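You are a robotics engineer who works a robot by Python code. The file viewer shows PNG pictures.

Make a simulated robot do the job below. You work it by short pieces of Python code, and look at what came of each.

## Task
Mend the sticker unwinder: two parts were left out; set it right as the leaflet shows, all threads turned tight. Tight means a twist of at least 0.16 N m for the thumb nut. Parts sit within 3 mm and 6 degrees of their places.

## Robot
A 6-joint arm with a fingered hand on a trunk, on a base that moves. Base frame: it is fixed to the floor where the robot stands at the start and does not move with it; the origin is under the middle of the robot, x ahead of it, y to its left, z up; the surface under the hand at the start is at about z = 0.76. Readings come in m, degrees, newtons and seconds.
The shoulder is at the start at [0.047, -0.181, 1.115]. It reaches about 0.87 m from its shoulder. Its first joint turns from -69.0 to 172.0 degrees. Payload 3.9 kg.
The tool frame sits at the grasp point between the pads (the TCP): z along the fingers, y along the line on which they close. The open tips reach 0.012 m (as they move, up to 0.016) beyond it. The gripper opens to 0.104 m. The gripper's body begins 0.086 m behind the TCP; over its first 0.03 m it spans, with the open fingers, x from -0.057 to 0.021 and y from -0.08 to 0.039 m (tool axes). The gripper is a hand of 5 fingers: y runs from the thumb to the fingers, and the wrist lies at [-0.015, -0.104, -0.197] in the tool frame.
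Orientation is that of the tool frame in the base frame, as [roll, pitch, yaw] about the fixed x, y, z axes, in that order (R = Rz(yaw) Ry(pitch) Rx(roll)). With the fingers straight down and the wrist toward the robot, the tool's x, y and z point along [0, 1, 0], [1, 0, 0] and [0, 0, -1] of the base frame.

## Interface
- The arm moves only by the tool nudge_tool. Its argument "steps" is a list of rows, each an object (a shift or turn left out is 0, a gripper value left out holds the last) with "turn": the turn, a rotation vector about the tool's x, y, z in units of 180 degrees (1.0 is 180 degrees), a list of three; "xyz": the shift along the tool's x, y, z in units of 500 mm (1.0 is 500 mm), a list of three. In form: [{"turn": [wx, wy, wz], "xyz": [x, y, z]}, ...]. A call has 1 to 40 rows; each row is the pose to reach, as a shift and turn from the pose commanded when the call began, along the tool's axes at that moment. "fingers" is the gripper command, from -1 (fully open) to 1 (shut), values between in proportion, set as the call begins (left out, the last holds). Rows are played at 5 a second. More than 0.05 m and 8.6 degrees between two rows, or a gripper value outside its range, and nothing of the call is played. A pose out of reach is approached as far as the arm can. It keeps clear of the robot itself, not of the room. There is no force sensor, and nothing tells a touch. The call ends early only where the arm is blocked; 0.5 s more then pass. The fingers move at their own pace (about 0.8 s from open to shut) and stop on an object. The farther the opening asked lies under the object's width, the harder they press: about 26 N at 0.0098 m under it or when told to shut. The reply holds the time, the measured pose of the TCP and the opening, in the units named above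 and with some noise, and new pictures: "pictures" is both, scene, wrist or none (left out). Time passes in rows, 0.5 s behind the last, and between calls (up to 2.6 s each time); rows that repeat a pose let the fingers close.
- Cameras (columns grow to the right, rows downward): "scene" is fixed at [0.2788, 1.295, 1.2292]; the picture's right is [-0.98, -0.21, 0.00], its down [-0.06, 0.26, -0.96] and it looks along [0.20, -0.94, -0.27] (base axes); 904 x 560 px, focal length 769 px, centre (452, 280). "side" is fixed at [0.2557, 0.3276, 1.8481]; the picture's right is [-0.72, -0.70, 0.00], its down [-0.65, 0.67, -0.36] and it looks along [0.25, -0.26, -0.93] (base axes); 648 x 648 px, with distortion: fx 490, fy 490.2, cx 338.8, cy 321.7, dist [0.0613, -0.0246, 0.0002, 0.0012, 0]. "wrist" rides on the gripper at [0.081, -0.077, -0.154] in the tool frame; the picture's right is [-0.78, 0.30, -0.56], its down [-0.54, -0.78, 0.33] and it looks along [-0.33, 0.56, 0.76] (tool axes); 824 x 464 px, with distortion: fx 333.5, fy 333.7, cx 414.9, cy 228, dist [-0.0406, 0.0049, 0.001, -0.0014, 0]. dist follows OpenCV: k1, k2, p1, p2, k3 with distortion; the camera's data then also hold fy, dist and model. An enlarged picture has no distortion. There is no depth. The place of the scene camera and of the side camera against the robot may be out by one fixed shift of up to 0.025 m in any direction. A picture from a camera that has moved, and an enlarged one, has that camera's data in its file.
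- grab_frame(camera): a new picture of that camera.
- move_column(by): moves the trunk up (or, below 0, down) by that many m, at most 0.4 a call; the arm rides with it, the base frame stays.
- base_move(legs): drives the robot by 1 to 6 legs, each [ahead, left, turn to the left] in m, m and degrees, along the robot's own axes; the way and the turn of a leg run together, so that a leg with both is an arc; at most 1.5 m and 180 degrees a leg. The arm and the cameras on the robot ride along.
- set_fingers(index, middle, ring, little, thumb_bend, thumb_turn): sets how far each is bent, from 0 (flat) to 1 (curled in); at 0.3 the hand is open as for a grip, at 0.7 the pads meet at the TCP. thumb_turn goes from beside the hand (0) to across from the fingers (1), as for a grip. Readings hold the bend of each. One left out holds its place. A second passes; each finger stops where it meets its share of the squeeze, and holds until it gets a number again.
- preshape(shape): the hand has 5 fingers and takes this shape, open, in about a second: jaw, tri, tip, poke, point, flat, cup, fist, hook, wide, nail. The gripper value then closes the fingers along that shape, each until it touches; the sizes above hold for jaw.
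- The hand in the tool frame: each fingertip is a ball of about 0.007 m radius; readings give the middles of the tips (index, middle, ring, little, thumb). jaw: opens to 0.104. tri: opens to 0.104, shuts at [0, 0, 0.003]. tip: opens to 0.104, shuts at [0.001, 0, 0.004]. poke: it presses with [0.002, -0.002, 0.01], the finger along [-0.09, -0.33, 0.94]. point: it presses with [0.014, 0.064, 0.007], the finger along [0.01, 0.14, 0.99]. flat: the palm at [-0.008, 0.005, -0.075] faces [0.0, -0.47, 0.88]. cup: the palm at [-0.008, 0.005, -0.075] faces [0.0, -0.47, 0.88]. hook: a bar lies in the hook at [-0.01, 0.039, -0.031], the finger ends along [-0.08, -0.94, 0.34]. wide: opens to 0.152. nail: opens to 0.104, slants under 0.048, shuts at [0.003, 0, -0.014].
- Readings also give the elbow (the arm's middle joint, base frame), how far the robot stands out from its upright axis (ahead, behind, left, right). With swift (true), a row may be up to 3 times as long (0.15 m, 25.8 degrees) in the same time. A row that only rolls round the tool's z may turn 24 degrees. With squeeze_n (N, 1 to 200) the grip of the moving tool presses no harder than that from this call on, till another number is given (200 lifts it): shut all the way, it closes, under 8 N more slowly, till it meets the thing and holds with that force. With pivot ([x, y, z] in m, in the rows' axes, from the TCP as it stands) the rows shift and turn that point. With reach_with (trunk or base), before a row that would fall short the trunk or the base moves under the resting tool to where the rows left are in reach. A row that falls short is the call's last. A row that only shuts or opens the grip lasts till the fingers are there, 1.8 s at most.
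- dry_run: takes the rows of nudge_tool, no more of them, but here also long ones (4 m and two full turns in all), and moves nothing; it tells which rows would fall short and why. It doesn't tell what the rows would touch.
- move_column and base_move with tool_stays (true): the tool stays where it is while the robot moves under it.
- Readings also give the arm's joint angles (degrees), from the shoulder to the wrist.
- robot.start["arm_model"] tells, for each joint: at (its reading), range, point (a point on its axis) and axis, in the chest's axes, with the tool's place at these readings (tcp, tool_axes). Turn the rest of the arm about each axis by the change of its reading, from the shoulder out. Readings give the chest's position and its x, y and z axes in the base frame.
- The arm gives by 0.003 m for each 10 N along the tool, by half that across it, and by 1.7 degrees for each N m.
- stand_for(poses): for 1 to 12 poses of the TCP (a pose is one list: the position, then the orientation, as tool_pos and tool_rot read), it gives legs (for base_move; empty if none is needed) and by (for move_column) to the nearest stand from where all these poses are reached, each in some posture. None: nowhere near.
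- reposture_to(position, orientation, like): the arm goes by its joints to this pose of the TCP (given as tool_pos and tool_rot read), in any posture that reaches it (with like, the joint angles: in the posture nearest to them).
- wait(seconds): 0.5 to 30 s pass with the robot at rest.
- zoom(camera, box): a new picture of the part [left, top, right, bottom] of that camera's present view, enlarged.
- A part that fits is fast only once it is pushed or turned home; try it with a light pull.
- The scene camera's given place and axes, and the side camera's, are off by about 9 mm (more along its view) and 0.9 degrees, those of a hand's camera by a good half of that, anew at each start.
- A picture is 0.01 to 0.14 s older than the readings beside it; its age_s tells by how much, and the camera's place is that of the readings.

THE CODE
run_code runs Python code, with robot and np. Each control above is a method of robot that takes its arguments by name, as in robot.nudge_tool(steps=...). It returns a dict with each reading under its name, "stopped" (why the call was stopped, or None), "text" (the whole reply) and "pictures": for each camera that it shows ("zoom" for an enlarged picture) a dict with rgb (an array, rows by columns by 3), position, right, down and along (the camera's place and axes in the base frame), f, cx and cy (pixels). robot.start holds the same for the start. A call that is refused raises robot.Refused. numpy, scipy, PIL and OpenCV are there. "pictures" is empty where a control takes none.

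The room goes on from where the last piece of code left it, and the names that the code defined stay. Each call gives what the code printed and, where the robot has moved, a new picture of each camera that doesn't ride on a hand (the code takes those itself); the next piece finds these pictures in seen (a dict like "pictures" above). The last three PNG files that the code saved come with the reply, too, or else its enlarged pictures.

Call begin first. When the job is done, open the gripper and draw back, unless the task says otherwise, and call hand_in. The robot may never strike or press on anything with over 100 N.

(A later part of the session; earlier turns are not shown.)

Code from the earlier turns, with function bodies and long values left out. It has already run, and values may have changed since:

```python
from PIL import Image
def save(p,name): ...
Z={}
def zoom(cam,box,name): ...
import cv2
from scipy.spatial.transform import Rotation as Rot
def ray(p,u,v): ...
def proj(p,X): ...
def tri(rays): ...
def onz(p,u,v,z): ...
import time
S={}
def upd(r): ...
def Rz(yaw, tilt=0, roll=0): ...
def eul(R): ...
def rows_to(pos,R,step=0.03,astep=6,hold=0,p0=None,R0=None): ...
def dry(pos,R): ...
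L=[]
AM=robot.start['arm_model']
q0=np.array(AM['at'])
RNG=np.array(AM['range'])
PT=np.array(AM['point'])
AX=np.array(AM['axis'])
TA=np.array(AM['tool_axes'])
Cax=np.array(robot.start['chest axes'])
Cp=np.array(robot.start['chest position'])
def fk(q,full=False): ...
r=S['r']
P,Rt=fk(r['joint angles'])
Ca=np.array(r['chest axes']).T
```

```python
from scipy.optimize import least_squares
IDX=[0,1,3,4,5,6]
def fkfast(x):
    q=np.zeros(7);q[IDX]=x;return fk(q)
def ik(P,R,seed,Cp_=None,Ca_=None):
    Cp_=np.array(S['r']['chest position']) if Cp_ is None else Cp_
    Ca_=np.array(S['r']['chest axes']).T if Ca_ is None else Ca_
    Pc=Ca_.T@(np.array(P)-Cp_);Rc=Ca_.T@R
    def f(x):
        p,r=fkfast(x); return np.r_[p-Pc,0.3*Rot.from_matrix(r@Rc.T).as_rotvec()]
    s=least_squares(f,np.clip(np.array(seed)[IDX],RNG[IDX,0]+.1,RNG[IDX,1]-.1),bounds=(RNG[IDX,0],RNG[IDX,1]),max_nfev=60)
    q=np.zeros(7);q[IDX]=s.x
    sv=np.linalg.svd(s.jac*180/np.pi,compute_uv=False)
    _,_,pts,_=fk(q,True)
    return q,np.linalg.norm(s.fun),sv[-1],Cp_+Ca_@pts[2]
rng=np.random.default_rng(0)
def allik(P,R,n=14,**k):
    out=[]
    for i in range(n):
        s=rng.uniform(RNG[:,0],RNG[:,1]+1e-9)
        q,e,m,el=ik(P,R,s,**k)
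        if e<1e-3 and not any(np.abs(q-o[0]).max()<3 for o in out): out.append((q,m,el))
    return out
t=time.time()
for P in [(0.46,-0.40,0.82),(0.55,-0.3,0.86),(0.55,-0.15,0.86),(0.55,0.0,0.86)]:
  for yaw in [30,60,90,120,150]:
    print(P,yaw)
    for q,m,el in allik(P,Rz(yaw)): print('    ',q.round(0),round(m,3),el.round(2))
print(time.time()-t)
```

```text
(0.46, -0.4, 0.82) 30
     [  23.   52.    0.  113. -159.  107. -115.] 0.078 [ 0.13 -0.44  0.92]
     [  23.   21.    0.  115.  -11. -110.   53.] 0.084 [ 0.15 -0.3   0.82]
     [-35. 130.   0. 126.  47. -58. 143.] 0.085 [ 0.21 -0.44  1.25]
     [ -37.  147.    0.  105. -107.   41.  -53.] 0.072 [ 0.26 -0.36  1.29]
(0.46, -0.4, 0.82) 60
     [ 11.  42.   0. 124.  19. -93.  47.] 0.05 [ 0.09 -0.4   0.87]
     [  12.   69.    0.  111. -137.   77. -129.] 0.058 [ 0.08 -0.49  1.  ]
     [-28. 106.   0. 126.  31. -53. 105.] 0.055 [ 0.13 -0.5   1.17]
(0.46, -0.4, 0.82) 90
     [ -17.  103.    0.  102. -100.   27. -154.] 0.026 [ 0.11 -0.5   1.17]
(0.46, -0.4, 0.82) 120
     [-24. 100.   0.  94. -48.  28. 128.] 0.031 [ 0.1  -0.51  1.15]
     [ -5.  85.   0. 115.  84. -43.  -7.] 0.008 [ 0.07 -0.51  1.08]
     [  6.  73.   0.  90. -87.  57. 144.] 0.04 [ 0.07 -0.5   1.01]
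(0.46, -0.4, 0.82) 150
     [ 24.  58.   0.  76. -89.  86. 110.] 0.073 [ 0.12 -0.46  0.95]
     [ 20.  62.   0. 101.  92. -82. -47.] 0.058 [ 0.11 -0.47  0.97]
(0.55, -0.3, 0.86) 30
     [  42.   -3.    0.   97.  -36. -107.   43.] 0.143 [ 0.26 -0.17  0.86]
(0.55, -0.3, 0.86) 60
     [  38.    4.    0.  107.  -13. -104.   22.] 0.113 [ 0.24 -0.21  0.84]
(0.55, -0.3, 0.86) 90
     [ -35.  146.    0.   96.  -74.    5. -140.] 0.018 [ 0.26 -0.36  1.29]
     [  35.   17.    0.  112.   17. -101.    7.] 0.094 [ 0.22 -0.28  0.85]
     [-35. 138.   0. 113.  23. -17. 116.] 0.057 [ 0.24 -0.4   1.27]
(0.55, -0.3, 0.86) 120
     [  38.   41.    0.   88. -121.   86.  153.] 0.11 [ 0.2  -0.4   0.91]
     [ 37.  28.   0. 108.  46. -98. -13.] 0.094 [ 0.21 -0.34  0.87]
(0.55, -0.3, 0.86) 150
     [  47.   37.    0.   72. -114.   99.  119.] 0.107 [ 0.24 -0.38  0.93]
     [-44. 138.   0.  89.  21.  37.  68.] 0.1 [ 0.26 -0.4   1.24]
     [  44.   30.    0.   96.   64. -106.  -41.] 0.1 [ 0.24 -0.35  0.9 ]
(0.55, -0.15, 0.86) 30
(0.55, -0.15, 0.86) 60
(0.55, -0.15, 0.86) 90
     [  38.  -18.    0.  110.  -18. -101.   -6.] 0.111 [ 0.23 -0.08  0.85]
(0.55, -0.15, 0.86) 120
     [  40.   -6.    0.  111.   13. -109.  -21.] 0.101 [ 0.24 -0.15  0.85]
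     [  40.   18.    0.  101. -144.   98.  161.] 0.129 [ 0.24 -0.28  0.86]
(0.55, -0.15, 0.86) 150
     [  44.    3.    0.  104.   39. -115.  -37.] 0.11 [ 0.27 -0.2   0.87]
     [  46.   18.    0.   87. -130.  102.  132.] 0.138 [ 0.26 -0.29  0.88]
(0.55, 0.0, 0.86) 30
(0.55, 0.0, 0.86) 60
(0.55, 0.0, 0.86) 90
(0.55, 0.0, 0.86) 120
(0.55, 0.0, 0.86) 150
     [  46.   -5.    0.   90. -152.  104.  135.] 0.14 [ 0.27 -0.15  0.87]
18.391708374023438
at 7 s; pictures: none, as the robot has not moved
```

```python
VIEWS=[]
def wview(name=None,keep=True):
    r=robot.grab_frame(camera='wrist'); p=r['pictures']['wrist']
    p['tp']=S['p'].copy(); p['tR']=S['R'].copy(); p['base']=S['r']['robot x, y, heading']; p['q']=S['r']['joint angles']
    if keep: VIEWS.append(p)
    if name: save(p,name+'.png')
    return p
wview()
r=upd(robot.move_column(by=0.15)); print(r['text'])
wview('w')
for P in [(0.46,-0.40,0.80),(0.46,-0.40,1.0),(0.55,-0.3,0.86),(0.65,-0.3,0.80),(0.55,-0.2,0.86)]:
  for yaw in [30,60,90,120,150]:
    print(P,yaw)
    for q,m,el in allik(P,Rz(yaw),n=10): print('    ',q.round(0),round(m,3),el.round(2))
```

```text
t: 9.3
tool_pos: [0.5218, -0.4858, 1.2153]
tool_rot: [-179.9, -0.2, 90.2]
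opening: 0.0212
shape: tri
bend: [0.62, 0.62, 0.95, 0.96, 0.62, 1.0]
fingertips: [[0.0082, 0.0185, 0.0038], [-0.0092, 0.0177, 0.0041], [-0.0247, -0.0071, -0.0561], [-0.0367, -0.0079, -0.062], [0.0, -0.0183, 0.003]]
joint angles: [-18.2, 136.9, 0.0, 88.2, 138.8, -35.2, -2.3]
elbow: [0.1238, -0.4062, 1.4928]
trunk travel left (down, up): [-0.375, 0.082]
robot x, y, heading: [0.0001, -0.0007, 0.1]
stands out: [0.577, 0.284, 0.284, 0.549]
chest position: [-0.0233, -0.0046, 1.2724]
chest axes: [[0.9998, 0.0001, -0.02], [-0.0001, 1.0, 0.0042], [0.02, -0.0042, 0.9998]]
(0.46, -0.4, 0.8) 30
     [ 10.  13.   0.  88. -19. -78.  61.] 0.134 [ 0.09 -0.26  0.96]
(0.46, -0.4, 0.8) 60
     [  4.  21.   0.  95.   1. -66.  35.] 0.131 [ 0.06 -0.3   0.97]
     [   4.   41.    0.   90. -159.   61. -145.] 0.118 [ 0.06 -0.4   1.03]
(0.46, -0.4, 0.8) 90
     [  2.  31.   0.  96.  29. -59.   4.] 0.122 [ 0.05 -0.35  0.99]
     [   3.   45.    0.   80. -129.   48.  170.] 0.087 [ 0.05 -0.42  1.04]
(0.46, -0.4, 0.8) 120
     [  10.   43.    0.   65. -105.   57.  121.] 0.095 [ 0.08 -0.41  1.04]
     [  7.  38.   0.  89.  58. -64. -35.] 0.103 [ 0.07 -0.38  1.02]
(0.46, -0.4, 0.8) 150
     [  23.   40.    0.   47. -105.   78.   85.] 0.077 [ 0.14 -0.39  1.05]
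     [ 20.  36.   0.  73.  69. -82. -71.] 0.082 [ 0.13 -0.38  1.03]
(0.46, -0.4, 1.0) 30
     [  24.   18.    0.  109.  -14. -110.   49.] 0.098 [ 0.16 -0.29  0.99]
     [-42. 138.   0. 122.  55. -52. 141.] 0.09 [ 0.2  -0.4   1.43]
(0.46, -0.4, 1.0) 60
     [ 15.  34.   0. 118.  15. -99.  38.] 0.067 [ 0.11 -0.37  1.01]
     [-36. 117.   0. 122.  37. -46. 110.] 0.076 [ 0.13 -0.48  1.38]
     [  16.   60.    0.  107. -141.   85. -138.] 0.075 [ 0.09 -0.47  1.12]
(0.46, -0.4, 1.0) 90
     [ -32.  116.    0.   97.  -83.   18. -160.] 0.039 [ 0.12 -0.48  1.38]
     [-29. 105.   0. 118.  47. -31.  64.] 0.046 [ 0.08 -0.5   1.33]
(0.46, -0.4, 1.0) 120
     [-37. 110.   0.  92. -28.  24. 117.] 0.043 [ 0.11 -0.49  1.34]
     [ 10.  62.   0. 110.  73. -72. -12.] 0.051 [ 0.07 -0.47  1.12]
     [-35. 129.   0. 102. 164. -16. -56.] 0.013 [ 0.16 -0.44  1.42]
(0.46, -0.4, 1.0) 150
     [ 25.  53.   0.  95.  84. -93. -47.] 0.073 [ 0.12 -0.44  1.1 ]
     [ 29.  52.   0.  70. -98.  93. 109.] 0.083 [ 0.13 -0.44  1.11]
(0.55, -0.3, 0.86) 30
     [ 28.  -2.   0.  76. -34. -83.  59.] 0.13 [ 0.19 -0.17  0.99]
(0.55, -0.3, 0.86) 60
     [ 22.   3.   0.  87. -15. -75.  29.] 0.138 [ 0.16 -0.2   0.97]
(0.55, -0.3, 0.86) 90
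     [ 21.  12.   0.  91.  12. -74.   0.] 0.139 [ 0.15 -0.25  0.98]
(0.55, -0.3, 0.86) 120
     [ 25.  19.   0.  86.  37. -78. -30.] 0.124 [ 0.17 -0.29  1.  ]
     [  26.   30.    0.   68. -127.   68.  135.] 0.109 [ 0.16 -0.35  1.03]
(0.55, -0.3, 0.86) 150
     [ 35.  21.   0.  71.  52. -90. -62.] 0.091 [ 0.21 -0.3   1.03]
(0.65, -0.3, 0.8) 30
     [ 55.  -1.   0.  15. -40. -56.  80.] 0.021 [ 0.3  -0.18  1.1 ]
(0.65, -0.3, 0.8) 60
     [ 42.   2.   0.  42. -20. -51.  37.] 0.069 [ 0.25 -0.19  1.04]
(0.65, -0.3, 0.8) 90
     [  43.   19.    0.   38. -153.   46.  159.] 0.06 [ 0.24 -0.29  1.06]
     [ 42.   7.   0.  47.  10. -51.  -7.] 0.072 [ 0.25 -0.22  1.04]
(0.65, -0.3, 0.8) 120
     [ 57.  12.   0.  23.  37. -54. -54.] 0.011 [ 0.3  -0.25  1.11]
(0.65, -0.3, 0.8) 150
(0.55, -0.2, 0.86) 30
     [ 28. -15.   0.  73. -47. -83.  63.] 0.126 [ 0.18 -0.1   1.  ]
     [  26.   -2.    0.   89.  147.   94. -128.] 0.14 [ 0.18 -0.17  0.99]
(0.55, -0.2, 0.86) 60
     [ 22. -12.   0.  86. -30. -74.  31.] 0.135 [ 0.16 -0.11  0.98]
(0.55, -0.2, 0.86) 90
     [ 21.  -5.   0.  92.  -5. -75.  -0.] 0.139 [ 0.15 -0.15  0.97]
(0.55, -0.2, 0.86) 120
     [ 24.   4.   0.  91.  22. -81. -28.] 0.142 [ 0.17 -0.2   0.98]
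(0.55, -0.2, 0.86) 150
     [ 32.   9.   0.  80.  40. -91. -55.] 0.116 [ 0.21 -0.23  1.01]
     [  33.   19.    0.   61. -129.   82.  110.] 0.106 [ 0.21 -0.29  1.02]
at 9 s; pictures: scene, side, w.png
```

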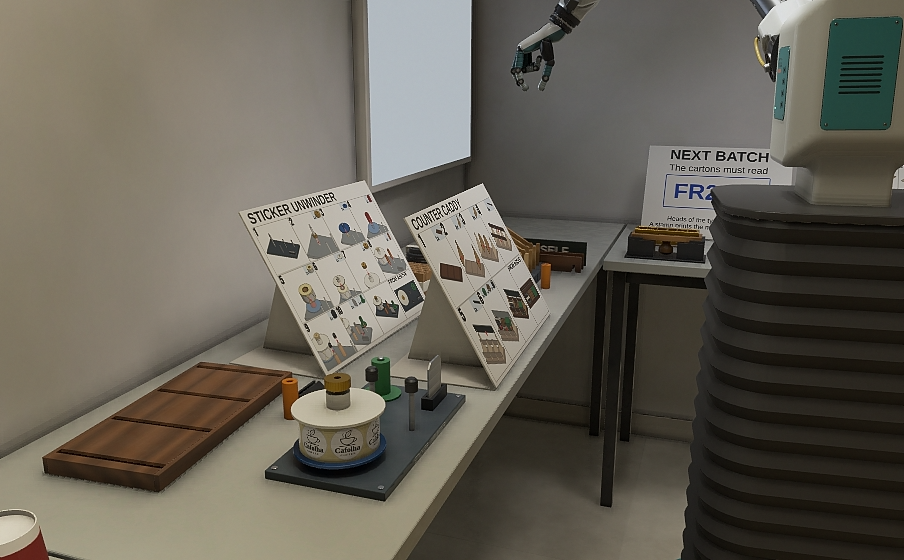

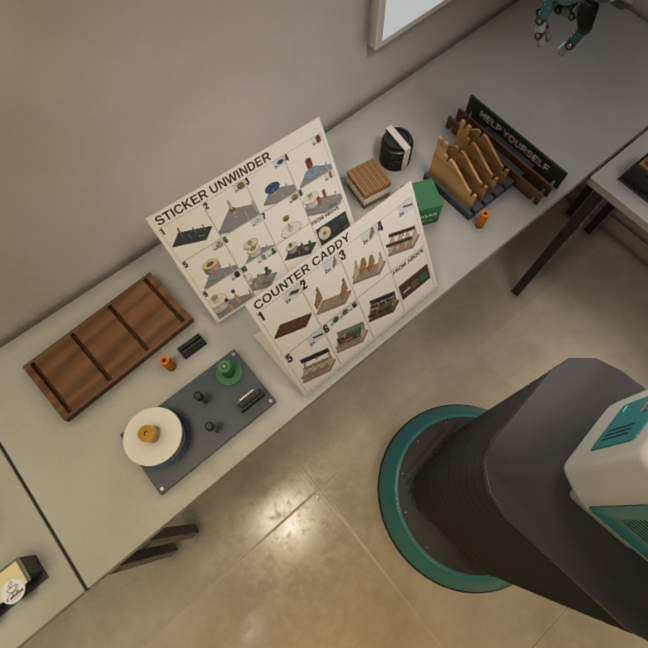

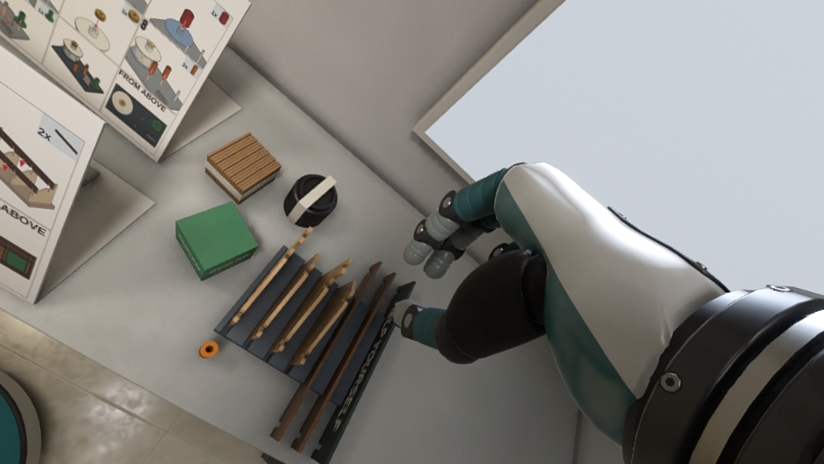

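```python
seed=np.array([20,20,0,95,10,-80,10.])
for P in [(0.55,-0.48,1.10),(0.58,-0.48,1.08),(0.55,-0.45,1.05),(0.5,-0.45,1.05),(0.6,-0.5,1.1)]:
  for yaw in [60,75,90]:
    q,e,m,el=ik(P,Rz(yaw),seed); print(P,yaw,q.round(0),round(e,4),round(m,3),el.round(2))
```

```text
(0.55, -0.48, 1.1) 60 [  45.   33.    0.   89.   16. -100.   21.] 0.0 0.094 [ 0.23 -0.36  1.09]
(0.55, -0.48, 1.1) 75 [ 44.  38.   0.  90.  29. -96.  11.] 0.0 0.087 [ 0.21 -0.39  1.1 ]
(0.55, -0.48, 1.1) 90 [ 45.  42.   0.  87.  42. -94.  -2.] 0.0 0.082 [ 0.21 -0.4   1.12]
(0.58, -0.48, 1.08) 60 [ 48.  29.   0.  80.  11. -94.  19.] 0.0 0.101 [ 0.25 -0.34  1.1 ]
(0.58, -0.48, 1.08) 75 [ 48.  33.   0.  81.  24. -92.   7.] 0.0 0.094 [ 0.24 -0.36  1.1 ]
(0.58, -0.48, 1.08) 90 [ 49.  37.   0.  78.  36. -91.  -7.] 0.0 0.087 [ 0.23 -0.38  1.12]
(0.55, -0.45, 1.05) 60 [ 38.  29.   0.  93.  12. -96.  24.] 0.0 0.102 [ 0.21 -0.34  1.06]
(0.55, -0.45, 1.05) 75 [ 37.  35.   0.  94.  26. -93.  14.] 0.0 0.095 [ 0.2  -0.37  1.07]
(0.55, -0.45, 1.05) 90 [ 37.  39.   0.  92.  39. -90.   1.] 0.0 0.089 [ 0.19 -0.39  1.08]
(0.5, -0.45, 1.05) 60 [ 28.  38.   0. 106.  21. -99.  33.] 0.0 0.076 [ 0.16 -0.39  1.05]
(0.5, -0.45, 1.05) 75 [ 25.  46.   0. 107.  36. -91.  24.] 0.0 0.067 [ 0.13 -0.42  1.08]
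(0.5, -0.45, 1.05) 90 [ 23.  52.   0. 105.  50. -85.  12.] 0.0 0.063 [ 0.12 -0.44  1.1 ]
(0.6, -0.5, 1.1) 60 [ 56.  29.   0.  70.   9. -91.  15.] 0.0 0.093 [ 0.27 -0.34  1.13]
(0.6, -0.5, 1.1) 75 [ 56.  32.   0.  70.  21. -90.   1.] 0.0 0.086 [ 0.26 -0.36  1.14]
(0.6, -0.5, 1.1) 90 [ 58.  35.   0.  66.  32. -90. -13.] 0.0 0.076 [ 0.26 -0.37  1.15]
at 9 s; pictures: none, as the robot has not moved
```

```python
r=upd(robot.reposture_to(position=[0.56,-0.48,1.10],orientation=[180,0,75],like=[45,36,0,87,27,-95,10])); print(r['text'])
r=upd(robot.wait(seconds=0.5))
wview('w')
```

```text
t: 13.7
tool_pos: [0.5593, -0.4804, 1.0984]
tool_rot: [179.9, 0.1, 75.1]
opening: 0.0212
shape: tri
bend: [0.62, 0.62, 0.95, 0.96, 0.62, 1.0]
fingertips: [[0.0082, 0.0185, 0.0038], [-0.0092, 0.0177, 0.0041], [-0.0247, -0.0071, -0.0561], [-0.0367, -0.0079, -0.062], [0.0, -0.0183, 0.003]]
joint angles: [46.1, 36.5, 0.0, 88.1, 27.1, -97.0, 9.6]
elbow: [0.2221, -0.3803, 1.1049]
trunk travel left (down, up): [-0.375, 0.082]
robot x, y, heading: [0.0001, -0.0007, 0.1]
stands out: [0.614, 0.284, 0.284, 0.546]
chest position: [-0.0222, -0.005, 1.27]
chest axes: [[0.9998, 0.0001, -0.0212], [0.0, 1.0, 0.0036], [0.0212, -0.0036, 0.9998]]
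at 14 s; pictures: scene, side, w.png
```

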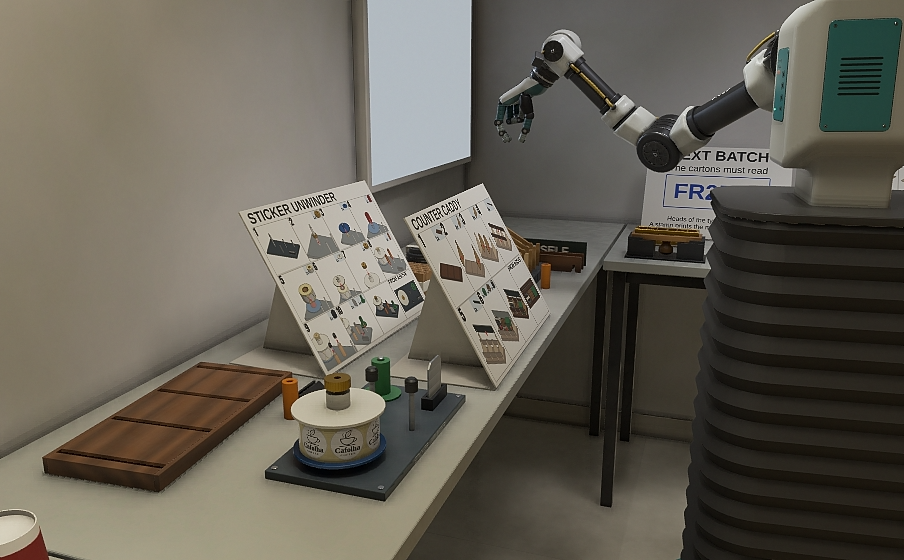

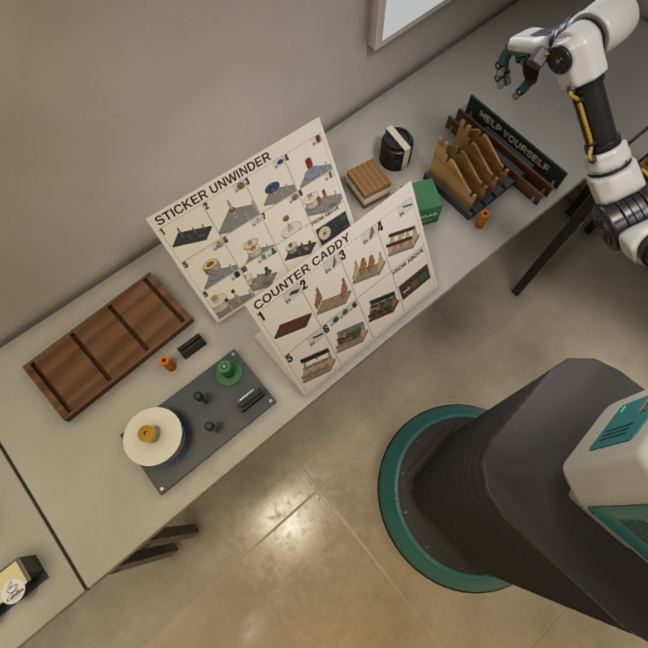

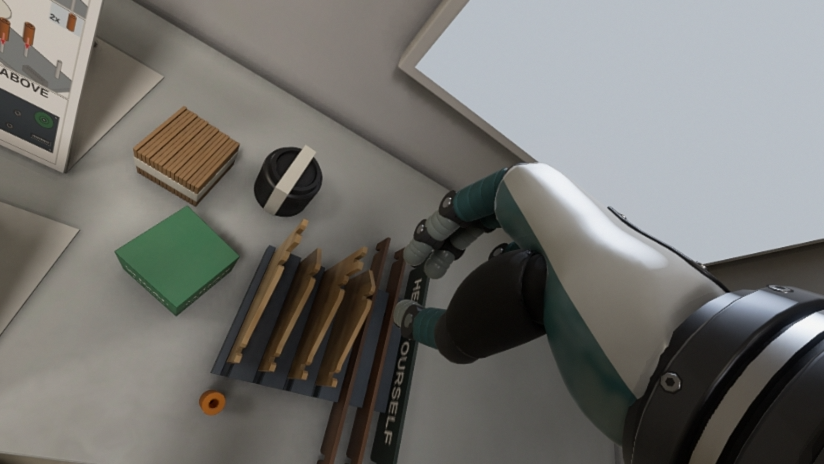

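```python
def goto(pos,R=None,step=0.03,astep=6,hold=1,check=True,pictures=None,**kw):
    R=S['R'] if R is None else R
    rows=rows_to(pos,R,step,astep,hold)
    if check:
        t=robot.dry_run(steps=rows)['text']
        if not t.startswith('every row'):
            print('DRY:',t); raise RuntimeError('not reachable')
    if pictures: kw['pictures']=pictures
    r=upd(robot.nudge_tool(steps=rows,**kw))
    return r
def st():
    r=S['r']; print('t',r['t'],'pos',r['tool_pos'],'rot',r['tool_rot'],'open',r['opening'],'q',r['joint angles'],'chest',r['chest position'])
def settle(s=0.5): return upd(robot.wait(seconds=s))
poses=[((0.52,-0.42,1.02),75,0,0),((0.47,-0.42,1.0),60,0,0),((0.47,-0.42,1.0),100,0,0),((0.48,-0.50,1.0),120,0,0),((0.46,-0.52,1.0),90,10,0),((0.45,-0.42,0.98),70,10,-15),((0.46,-0.38,0.97),45,0,10),((0.44,-0.40,0.95),80,0,0)]
for i,(P,y,a,b) in enumerate(poses):
    try:
        goto(P,Rz(y,a,b)); settle(); st(); wview('v%d'%i)
    except RuntimeError: pass
```

```text
t 16.1 pos [0.5192, -0.4197, 1.0213] rot [179.9, 0.0, 75.1] open 0.0212 q [27.1, 35.1, 0.0, 105.3, 25.5, -93.7, 20.1] chest [-0.0227, -0.0047, 1.27]
t 17.8 pos [0.4711, -0.4213, 0.9998] rot [-179.7, 0.0, 59.8] open 0.0212 q [16.8, 36.9, 0.0, 115.0, 17.8, -97.3, 38.0] chest [-0.0235, -0.0044, 1.2702]
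t 20.6 pos [0.4702, -0.4202, 1.0003] rot [180.0, 0.2, 99.9] open 0.0212 q [9.1, 59.4, 0.0, 113.0, 57.1, -72.7, 10.7] chest [-0.024, -0.0057, 1.2699]
t 22.5 pos [0.4796, -0.4981, 1.0003] rot [-179.8, -0.2, 120.2] open 0.0212 q [22.6, 60.0, 0.0, 88.6, 78.1, -78.8, -29.9] chest [-0.0237, -0.0061, 1.2699]
t 24.9 pos [0.4606, -0.5197, 0.9991] rot [-170.3, 0.0, 89.8] open 0.0212 q [19.6, 59.1, 0.0, 95.0, 58.2, -83.8, 4.3] chest [-0.0238, -0.006, 1.2699]
t 27.1 pos [0.4498, -0.4204, 0.9812] rot [-169.9, 15.1, 70.0] open 0.0212 q [22.7, 26.3, 0.0, 108.3, 4.5, -107.9, 13.5] chest [-0.0247, -0.0034, 1.2697]
t 29.6 pos [0.4597, -0.38, 0.969] rot [-180.0, -10.2, 45.0] open 0.0212 q [10.6, 28.5, 0.0, 119.2, 7.1, -96.0, 54.7] chest [-0.0252, -0.0032, 1.2697]
t 31.9 pos [0.4398, -0.3994, 0.9508] rot [179.8, -0.2, 80.3] open 0.0212 q [-1.5, 51.3, 0.0, 120.8, 33.6, -75.2, 34.2] chest [-0.0251, -0.0037, 1.2703]
at 32 s; pictures: scene, side, v5.png, v6.png, v7.png
```

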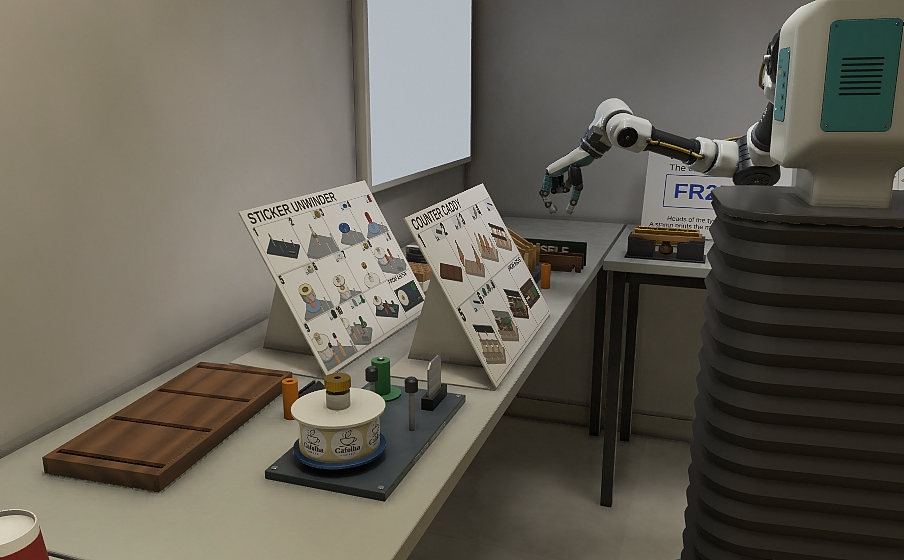

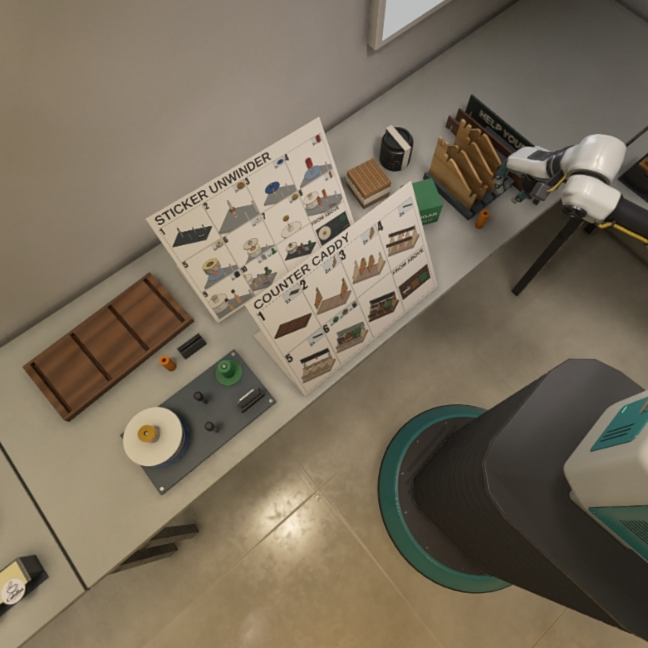

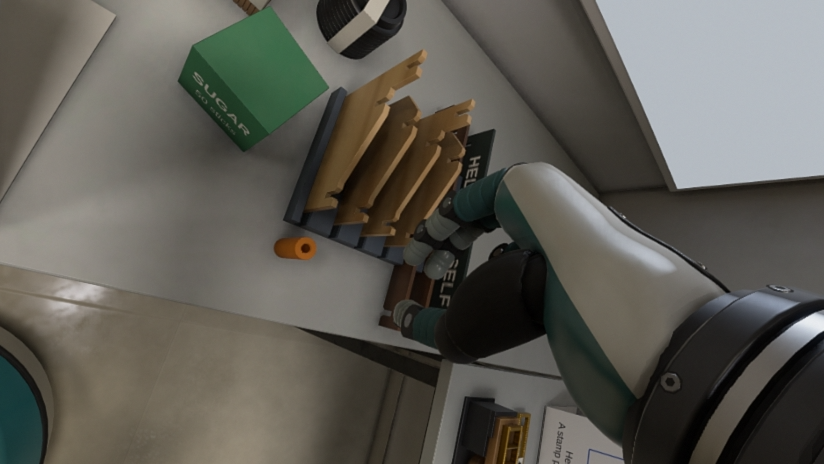

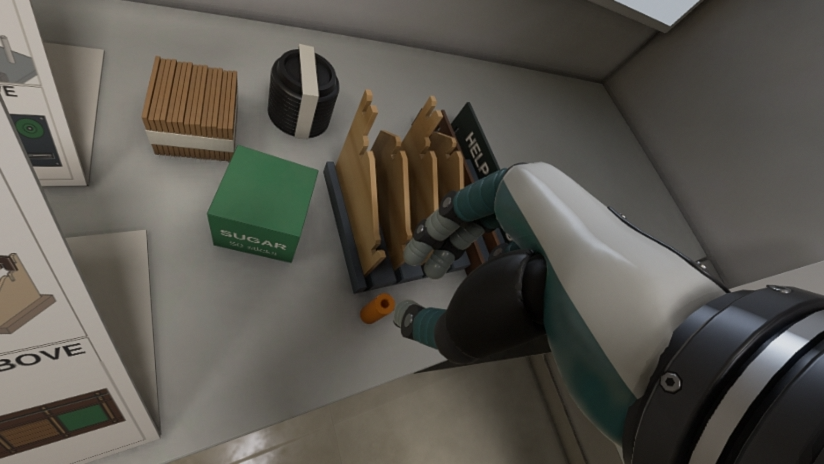

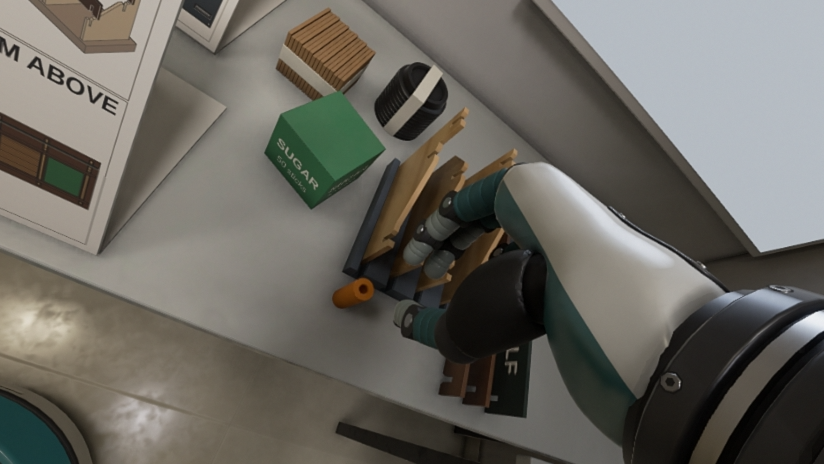

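```python
from scipy.sparse import lil_matrix
def camR(p): return np.array([p['right'],p['down'],p['along']]).T
print([ (v['tR'].T@(v['position']-v['tp'])).round(4) for v in VIEWS[:4]])
HM=np.ones((464,824),np.uint8)*255
cv2.fillPoly(HM,[np.array([(385,300),(395,235),(440,180),(520,150),(560,155),(740,280),(824,275),(824,464),(610,464),(540,365),(450,372),(385,340)])],0)
sift=cv2.SIFT_create(nfeatures=3000,contrastThreshold=0.015)
Kw=np.array([[333.5,0,414.9],[0,333.7,228.],[0,0,1]]);Dw=np.array([-0.0406,0.0049,0.001,-0.0014,0.])
def feats(v):
    if 'kp' not in v:
        g=cv2.cvtColor(v['rgb'],cv2.COLOR_RGB2GRAY); g=cv2.resize(g,None,fx=2,fy=2,interpolation=cv2.INTER_CUBIC)
        kp,de=sift.detectAndCompute(g,cv2.resize(HM,None,fx=2,fy=2,interpolation=cv2.INTER_NEAREST))
        uv=(np.array([k.pt for k in kp])-0.25+0.5)/2-0.5
        v['kp']=uv; v['de']=np.sqrt(de/de.sum(1,keepdims=True)).astype(np.float32)
        v['n']=cv2.undistortPoints(uv.reshape(-1,1,2),Kw,Dw).reshape(-1,2)
def tracks(views,thr=0.02):
    for v in views: feats(v)
    par={}
    def find(a):
        while par.setdefault(a,a)!=a: a=par[a]
        return a
    bf=cv2.BFMatcher()
    for i,a in enumerate(views):
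        for j,b in enumerate(views):
            if j<=i: continue
            t=np.array(b['position'])-a['position']
            if np.linalg.norm(t)>0.35 or np.linalg.norm(t)<0.01: continue
            ms=[m for m,n in bf.knnMatch(a['de'],b['de'],k=2) if m.distance<0.75*n.distance]
            if len(ms)<12: continue
            na=np.array([a['n'][m.queryIdx] for m in ms]);nb=np.array([b['n'][m.trainIdx] for m in ms])
            E,mask=cv2.findEssentialMat(na,nb,np.eye(3),cv2.RANSAC,0.999,1.0/333)
            if mask is None: continue
            for m,ok,x,y in zip(ms,mask.ravel(),na,nb):
                if not ok: continue
                da=camR(a)@np.r_[x,1];db=camR(b)@np.r_[y,1]
                n=np.cross(t,da);n/=np.linalg.norm(n)
                if abs(n@db)/np.linalg.norm(db)<thr:
                    par[find((i,m.queryIdx))]=find((j,m.trainIdx))
    G={}
    for k in list(par): G.setdefault(find(k),[]).append(k)
    T=[]
    for g in G.values():
        if len(g)<3 or len(set(i for i,_ in g))<len(g): continue
        rs=[]
        for i,k in g:
            d=camR(views[i])@np.r_[views[i]['n'][k],1]; rs.append((np.array(views[i]['position']),d/np.linalg.norm(d)))
        X,e=tri(rs)
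        if max(e)<0.015 and 0.7<X[2]<1.1 and min((X-o)@d for o,d in rs)>0.08: T.append((X,[(i,views[i]['n'][k]) for i,k in g]))
    return T
def ba(views,T,sp=0.0007,sr=0.12,x0=None):
    nv=len(views);nT=len(T)
    oi=np.array([i for X,g in T for i,_ in g]);oj=np.array([j for j,(X,g) in enumerate(T) for _ in g]);on=np.array([n for X,g in T for _,n in g])
    C0=np.array([v['position'] for v in views]);R0=np.array([camR(v) for v in views])
    def cams(x):
        he=x[:6];dv=x[6:6+6*nv].reshape(nv,6)
        C=C0+R0@he[:3]+dv[:,:3]
        R=Rot.from_rotvec(dv[:,3:]).as_matrix()@R0@Rot.from_rotvec(he[3:]).as_matrix()
        return C,R,dv
    def f(x):
        C,R,dv=cams(x);X=x[6+6*nv:].reshape(nT,3)
        c=np.einsum('nji,nj->ni',R[oi],X[oj]-C[oi])
        e=(c[:,:2]/c[:,2:]-on)*333/0.4
        nn=np.linalg.norm(e,axis=1,keepdims=True)+1e-9
        e=e/nn*np.sqrt(2*np.log1p(nn**2/2))
        return np.r_[e.ravel(),(dv[:,:3]/sp).ravel(),(dv[:,3:]/np.radians(sr)).ravel(),x[:3]/0.005,x[3:6]/np.radians(0.6)]
    x=np.r_[np.zeros(6+6*nv),np.array([X for X,g in T]).ravel()]
    no=len(oi);A=lil_matrix((2*no+6*nv+6,len(x)),dtype=int)
    for k in range(no):
        for r_ in (2*k,2*k+1):
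            A[r_,:6]=1;A[r_,6+6*oi[k]:12+6*oi[k]]=1;A[r_,6+6*nv+3*oj[k]:9+6*nv+3*oj[k]]=1
    for i in range(nv):
        for a in range(3):
            A[2*no+3*i+a,6+6*i+a]=1;A[2*no+3*nv+3*i+a,9+6*i+a]=1
    for a in range(6):A[2*no+6*nv+a,a]=1
    from scipy.optimize._numdiff import approx_derivative,group_columns
    import scipy.sparse as sps, scipy.sparse.linalg as spl
    A=A.tocsr();gr=group_columns(A);lam=1e-3;r0=f(x)
    for it in range(60):
        J=approx_derivative(f,x,method='2-point',abs_step=1e-7,sparsity=(A,gr));H=(J.T@J).tocsc();g=J.T@r0
        while True:
            dx=-spl.spsolve(H+lam*sps.diags(H.diagonal()).tocsc(),g);r1=f(x+dx)
            if r1@r1<r0@r0 or lam>1e6: break
            lam*=5
        imp=r0@r0-r1@r1;x=x+dx;r0=r1;lam=max(lam/8,1e-10)
        if imp<1e-2 and it>8: break
    cov=np.linalg.inv(H.toarray())[:6,:6]
    C,R,dv=cams(x)
    print('it',it,'tracks',nT,'obs',no,'rms',np.sqrt(np.mean(r0[:2*no]**2))*0.4)
    print('he mm',x[:3]*1000,'deg',np.degrees(x[3:6]));print('sd',np.sqrt(np.diag(cov))[:3]*1000,np.degrees(np.sqrt(np.diag(cov))[3:]))
    print(np.c_[dv[:,:3]*1000,np.degrees(dv[:,3:])].round(2))
    return x[:6],C,R,x[6+6*nv:].reshape(nT,3)
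T=tracks(VIEWS,0.03);print(len(T))
HE,Cb,Rb,Xb=ba(VIEWS,T)
```

```text
[array([ 0.0842, -0.0781, -0.1529]), array([ 0.0817, -0.0799, -0.1546]), array([ 0.0816, -0.0784, -0.1559]), array([ 0.0825, -0.0768, -0.1544])]
411
it 45 tracks 411 obs 1594 rms 0.2915151473045506
he mm [-4.357   2.9558 -5.0911] deg [-0.166   0.0916 -0.4315]
sd [1.2484 0.9136 1.7308] [0.1458 0.1128 0.1638]
[[-0.18 -1.21  0.82 -0.02 -0.01 -0.08]
 [ 0.76  0.22 -0.77  0.01 -0.04  0.05]
 [ 0.6   0.43 -0.67  0.04  0.05 -0.02]
 [-0.28  0.22  0.29  0.02  0.04 -0.05]
 [ 0.58 -0.27 -0.13  0.02  0.02  0.05]
 [ 0.19  0.05 -0.36 -0.1  -0.05  0.01]
 [-0.09  0.13 -0.43 -0.07 -0.1   0.07]
 [-0.62 -0.34  1.16  0.02  0.02 -0.11]
 [-0.13  0.41 -0.19  0.05 -0.09  0.02]
 [-0.54 -0.24  0.62  0.01 -0.07  0.03]
 [-0.25  0.69 -0.3   0.02  0.11  0.02]]
at 32 s; pictures: none, as the robot has not moved
```

```python
for v,C,R in zip(VIEWS,Cb,Rb):
    a=v['tR'].T@(v['position']-v['tp']); b=v['tR'].T@(C-v['tp'])
    print((a*1000).round(1),(b*1000).round(1),np.degrees(Rot.from_matrix(v['tR'].T@camR(v)).as_rotvec()).round(2),np.degrees(Rot.from_matrix(v['tR'].T@R).as_rotvec()).round(2))
for i in range(3):
    r=settle(); p=wview(keep=False); print(r['tool_pos'],r['tool_rot'],p['position'],(p['tR'].T@(p['position']-p['tp'])).round(4))
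    r=upd(robot.nudge_tool(steps=[{'xyz':[0,0,0]}],pictures='wrist')); p=r['pictures']['wrist']; print('n',r['tool_pos'],r['tool_rot'],p['position'],(S['R'].T@(p['position']-S['p'])).round(4))
```

```text
[  84.2  -78.1 -152.9] [  86.5  -84.6 -154.2] [-38.61  38.31 143.65] [-38.93  37.92 143.39]
[  81.7  -79.9 -154.6] [  85.5  -85.5 -154.3] [-38.57  38.32 143.84] [-38.8   38.   143.46]
[  81.6  -78.4 -155.9] [  85.7  -84.3 -155.7] [-38.68  38.38 143.58] [-38.89  37.93 143.29]
[  82.5  -76.8 -154.4] [  86.2  -83.6 -155.2] [-38.67  38.36 143.58] [-38.92  37.92 143.3 ]
[  82.   -79.9 -155.3] [  85.6  -85.7 -155.6] [-38.66  38.55 143.58] [-38.88  38.15 143.21]
[  84.1  -78.1 -154.7] [  87.6  -84.3 -154.8] [-38.57  38.37 143.65] [-38.96  37.99 143.25]
[  82.2  -78.  -154.5] [  85.8  -84.4 -154.6] [-38.59  38.46 143.68] [-38.95  38.12 143.22]
[  82.   -76.6 -153.9] [  85.2  -83.8 -155.4] [-38.6   38.49 143.4 ] [-38.86  38.08 143.19]
[  82.   -76.  -153.2] [  85.9  -82.7 -153.5] [-38.5   38.41 143.57] [-38.68  38.14 143.26]
[  80.9  -77.  -153.9] [  84.   -83.6 -155.1] [-38.54  38.42 143.63] [-38.72  38.11 143.3 ]
[  80.2  -77.4 -154.9] [  84.4  -84.2 -155.1] [-38.56  38.56 143.82] [-38.76  38.03 143.5 ]
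[0.4397, -0.3996, 0.9507] [179.8, -0.2, 80.2] [ 0.3764 -0.3078  1.1057] [ 0.0802 -0.0775 -0.155 ]
n [0.4397, -0.3996, 0.9507] [179.8, -0.2, 80.2] [ 0.3764 -0.3078  1.1057] [ 0.0802 -0.0775 -0.155 ]
[0.4397, -0.3995, 0.9507] [179.8, -0.2, 80.2] [ 0.3764 -0.3078  1.1057] [ 0.0801 -0.0774 -0.155 ]
n [0.4397, -0.3995, 0.9507] [179.8, -0.2, 80.2] [ 0.3764 -0.3077  1.1057] [ 0.0802 -0.0775 -0.155 ]
[0.4397, -0.3995, 0.9507] [179.8, -0.2, 80.2] [ 0.3764 -0.3077  1.1057] [ 0.0802 -0.0775 -0.155 ]
n [0.4397, -0.3995, 0.9507] [179.8, -0.2, 80.2] [ 0.3764 -0.3078  1.1057] [ 0.0801 -0.0774 -0.155 ]
at 34 s; pictures: scene, side
```

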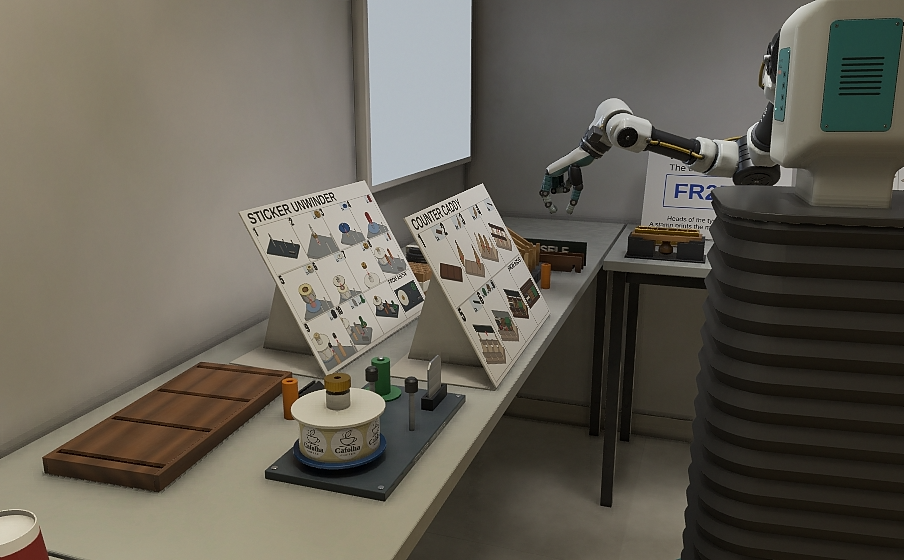

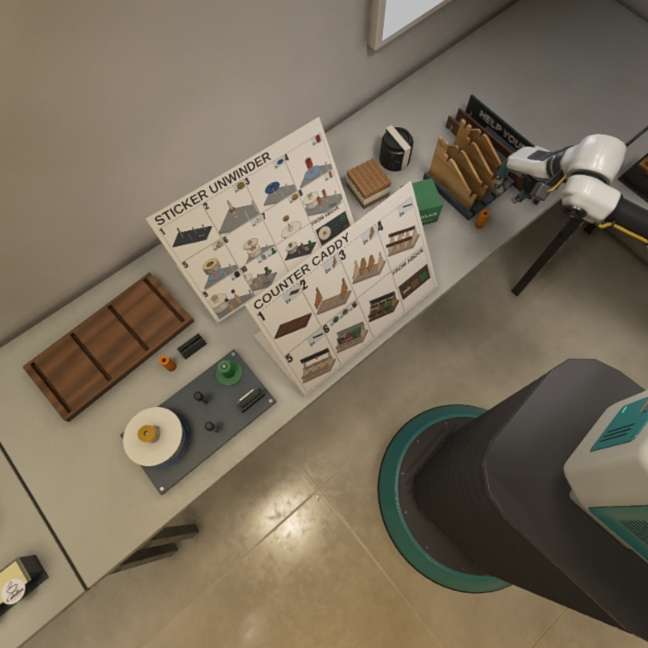

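```python
HE2,Cb2,Rb2,Xb2=ba(VIEWS,T,sp=0.0001,sr=0.015)
def fix(p,he=None):
    he=HE if he is None else he
    q=dict(p);R0=camR(p);q['position']=np.array(p['position'])+R0@he[:3]
    R=R0@Rot.from_rotvec(he[3:]).as_matrix();q['right'],q['down'],q['along']=R.T
    return q
r=robot.zoom(camera='wrist',box=[330,215,530,345]);z=r['pictures']['zoom']
print({k:v for k,v in z.items() if k!='rgb'})
img=z['rgb'].copy()
Ctool=np.array([0.081,-0.077,-0.154])
Rct=Rot.from_matrix([v['tR'].T@camR(v) for v in VIEWS]).mean().as_matrix()
print(Rct, np.mean([v['tR'].T@(v['position']-v['tp']) for v in VIEWS],0))
def toolcam(p,he):
    q=dict(p);q['position']=Ctool;q['right'],q['down'],q['along']=Rct.T
    return fix(q,he)
for he,col in [(np.zeros(6),(255,0,0)),(HE,(0,255,0)),(HE2,(0,128,255))]:
    c=toolcam(z,he)
    for i in (0,1,4):
        X=np.array(S['r']['fingertips'][i]);u=proj(c,X);rad=0.007*c['f']/((X-c['position'])@c['along'])
        cv2.circle(img,(int(u[0]*16),int(u[1]*16)),int(rad*16),col,1,cv2.LINE_AA,4)
Image.fromarray(img).save('a.png')
```

```text
it 36 tracks 411 obs 1594 rms 0.3021805509768425
he mm [-3.1126  3.3018 -6.8335] deg [-0.0682  0.0406 -0.4792]
sd [0.3117 0.2897 0.381 ] [0.0423 0.033  0.0405]
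[[-0.   -0.49  0.32 -0.07 -0.02 -0.07]
 [ 0.2   0.08 -0.09  0.01 -0.03  0.02]
 [ 0.06  0.18 -0.35  0.04  0.01  0.01]
 [-0.25  0.11  0.05  0.02  0.03 -0.02]
 [ 0.22 -0.1  -0.09 -0.02 -0.01  0.01]
 [ 0.22 -0.14 -0.09 -0.03 -0.02 -0.  ]
 [ 0.05  0.13  0.05  0.01 -0.01  0.04]
 [-0.11 -0.11  0.05 -0.01  0.01 -0.02]
 [-0.04  0.06 -0.07  0.01  0.   -0.  ]
 [-0.05 -0.12  0.38 -0.01 -0.04  0.  ]
 [-0.3   0.42 -0.16  0.04  0.06  0.03]]
{'position': array([ 0.3764, -0.3078,  1.1057]), 'right': array([ 0.1555, -0.8181,  0.5537]), 'down': array([-0.8556, -0.3918, -0.3384]), 'along': array([ 0.4938, -0.4211, -0.7608]), 'f': 1170.2, 'cx': 357.4, 'cy': 45.7, 'age_s': 0.032}
[[-0.7761 -0.5347 -0.3342]
 [ 0.2964 -0.7772  0.555 ]
 [-0.5566  0.3317  0.7617]] [ 0.0821 -0.0778 -0.1544]
at 34 s; pictures: a.png
```

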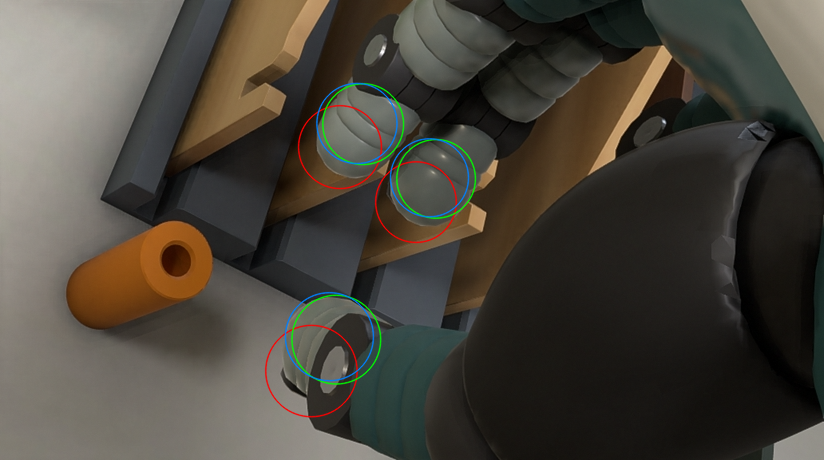

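```python
def camtcp(v):
    R=camR(v)@Rct.T
    return np.array(v['position'])-R@Ctool,R
for i,(P,y,a,b) in enumerate(poses):
    v0=VIEWS[2+i];v1=VIEWS[3+i]
    cmd=np.array(P)-v0['tp']
    print(((v1['tp']-v0['tp']-cmd)*1000).round(1),((camtcp(v1)[0]-camtcp(v0)[0]-cmd)*1000).round(1))
HE=HE2
def orange_hole(v,guess):
    u=proj(fix(v),guess);x0,y0=int(u[0])-22,int(u[1])-22
    return cv2.resize(v['rgb'][max(y0,0):y0+44,max(x0,0):x0+44],(220,220),interpolation=cv2.INTER_CUBIC),(x0,y0)
X,e=tri([ray(fix(VIEWS[1]),210,350),ray(fix(VIEWS[2]),214,404),ray(fix(VIEWS[8]),306,248),ray(fix(VIEWS[9]),385,303),ray(fix(VIEWS[10]),363,289),ray(fix(z),177,258)]);print(X,e)
R2top=X
for name,obs in {'rackcorner':[(8,283,220),(9,353,291),(10,343,271),(2,211,372)],'sugar_top':[(8,328,88),(9,318,170),(10,386,149),(2,239,256)]}.items():
    print(name,*tri([ray(fix(VIEWS[i]),u,v) for i,u,v in obs]))
Xn=Xb2[(np.linalg.norm(Xb2[:,:2]-X[:2],axis=1)<0.1)]
print(Xn[np.argsort(np.linalg.norm(Xn[:,:2]-X[:2],axis=1))][:30])
```

```text
[-0.8  0.3  1.3] [ 0.9  0.8 -0.2]
[ 1.1 -1.3 -0.2] [-1.1 -0.4  0.8]
[ 0.2 -0.2  0.3] [ 0.2  0.5 -0.6]
[-0.4  1.9  0.3] [-0.1 -0.4  0.2]
[ 0.6  0.3 -0.9] [ 2.9  0.8 -1.5]
[-0.2 -0.4  1.2] [ 0.1 -0.9 -0.1]
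[-0.3  0.  -1. ] [-1.3 -0.5  0.2]
[-0.2  0.6  0.8] [-0.7 -0.   1.8]
[ 0.4697 -0.4229  0.8144] [0.0021302305371317196, 0.0011897030063147004, 0.0007201309786649772, 0.0010601240994192584, 0.0008253799587083632, 0.0011958527980820285]
rackcorner [ 0.5    -0.4145  0.7604] [0.00115321854817633, 0.0019920446635668934, 0.001073555578810465, 0.0013772225045282254]
sugar_top [ 0.6248 -0.3986  0.8336] [0.0010285007962373299, 0.000858194710548146, 0.0015501393154637422, 0.0003029630068810156]
[[ 0.4699 -0.4214  0.8142]
 [ 0.4699 -0.4212  0.8145]
 [ 0.4832 -0.4313  0.7943]
 [ 0.4968 -0.4309  0.7492]
 [ 0.4998 -0.4204  0.7832]
 [ 0.5    -0.4139  0.7648]
 [ 0.5015 -0.4256  0.7851]
 [ 0.5019 -0.4199  0.7794]
 [ 0.5008 -0.4116  0.7622]
 [ 0.4859 -0.4536  0.7577]
 [ 0.5055 -0.4209  0.7843]
 [ 0.5042 -0.4368  0.7778]
 [ 0.485  -0.4604  0.8847]
 [ 0.5104 -0.4357  0.8138]
 [ 0.514  -0.4252  0.7883]
 [ 0.5152 -0.4285  0.8385]
 [ 0.5153 -0.4333  0.8383]
 [ 0.5162 -0.4293  0.8355]
 [ 0.5168 -0.4244  0.7812]
 [ 0.4962 -0.4655  0.78  ]
 [ 0.4961 -0.4677  0.7748]
 [ 0.5234 -0.4267  0.8222]
 [ 0.5279 -0.4354  0.8204]
 [ 0.5287 -0.4317  0.8348]
 [ 0.53   -0.429   0.8386]
 [ 0.5328 -0.4292  0.8413]
 [ 0.5321 -0.4351  0.8081]
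 [ 0.534  -0.4303  0.8392]
 [ 0.4866 -0.4982  0.7661]
 [ 0.4921 -0.5062  0.7744]]
at 34 s; pictures: none, as the robot has not moved
```

```python
print('leaflet corner',*tri([ray(fix(VIEWS[9]),159,438),ray(fix(VIEWS[10]),97,254),ray(fix(VIEWS[1]),34,303)]))
print('leaflet top corner',*tri([ray(fix(VIEWS[1]),104,124),ray(fix(VIEWS[0]),46,0)]))
for yaw in (0,10,15,20,30):
    for zz in (0.88,0.80):
        q,e,m,el=ik((0.47,-0.422,zz),Rz(yaw),seed);print(yaw,zz,q.round(0),round(e,4),round(m,3),el.round(2))
```

```text
leaflet corner [ 0.4371 -0.2142  0.7676] [0.0010321766100924814, 0.0008079799697880062, 0.0002667717683993005]
leaflet top corner [ 0.595  -0.2072  0.9845] [0.006172112727620331, 0.006172112727620667]
0 0.88 [  24.   13.    0.   83.  -26. -102.   79.] 0.0 0.13 [ 0.17 -0.25  0.99]
0 0.8 [ 22.  11.   0.  71. -27. -90.  86.] 0.0 0.119 [ 0.16 -0.24  0.98]
10 0.88 [ 21.  14.   0.  87. -23. -98.  71.] 0.0 0.13 [ 0.15 -0.26  0.98]
10 0.8 [ 18.  12.   0.  76. -24. -85.  77.] 0.0 0.125 [ 0.14 -0.25  0.97]
15 0.88 [ 20.  15.   0.  89. -21. -96.  67.] 0.0 0.13 [ 0.14 -0.27  0.98]
15 0.8 [ 17.  13.   0.  78. -23. -83.  73.] 0.0 0.127 [ 0.13 -0.25  0.97]
20 0.88 [ 18.  16.   0.  92. -18. -94.  64.] 0.0 0.128 [ 0.13 -0.27  0.98]
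20 0.8 [ 15.  14.   0.  80. -21. -81.  69.] 0.0 0.129 [ 0.12 -0.26  0.97]
30 0.88 [ 15.  19.   0.  95. -13. -90.  56.] 0.0 0.124 [ 0.12 -0.29  0.97]
30 0.8 [ 12.  16.   0.  84. -16. -76.  61.] 0.0 0.131 [ 0.11 -0.27  0.96]
at 34 s; pictures: none, as the robot has not moved
```

```python
def look(name=None,keep=False):
    v=wview(name,keep); P,R=camtcp(v); S['cp']=P; S['cR']=R; return v
def wzoom(box,name):
    r=robot.zoom(camera='wrist',box=box);z=r['pictures']['zoom'];save(z,name+'.png');Z[name]=z;return z
goto((0.46,-0.42,0.93),Rz(15),fingers=0.35);st()
look('a',True)
goto((0.469,-0.421,0.865),Rz(15),step=0.02);settle();st()
v=look('w',True);print(S['cp'],eul(S['cR']),S['r']['fingertips'])
z=wzoom([320,215,520,365],'z')
```

```text
t 37.1 pos [0.4612, -0.42, 0.9289] rot [180.0, 0.3, 14.9] open 0.0335 q [21.2, 16.2, 0.0, 97.6, -20.4, -104.7, 63.3] chest [-0.0235, -0.0041, 1.2698]
t 39.2 pos [0.4684, -0.4213, 0.8658] rot [180.0, 0.3, 15.0] open 0.0335 q [18.3, 14.3, 0.0, 89.4, -21.5, -94.6, 67.8] chest [-0.0235, -0.004, 1.2698]
[ 0.4684 -0.421   0.8669] [179.9758   0.3557  15.0689] [[0.0093, 0.0242, 0.0028], [-0.0091, 0.0233, 0.0039], [-0.0247, -0.0071, -0.0561], [-0.0367, -0.0079, -0.062], [0.0003, -0.0244, 0.0033]]
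at 39 s; pictures: scene, side, a.png, w.png, z.png
```

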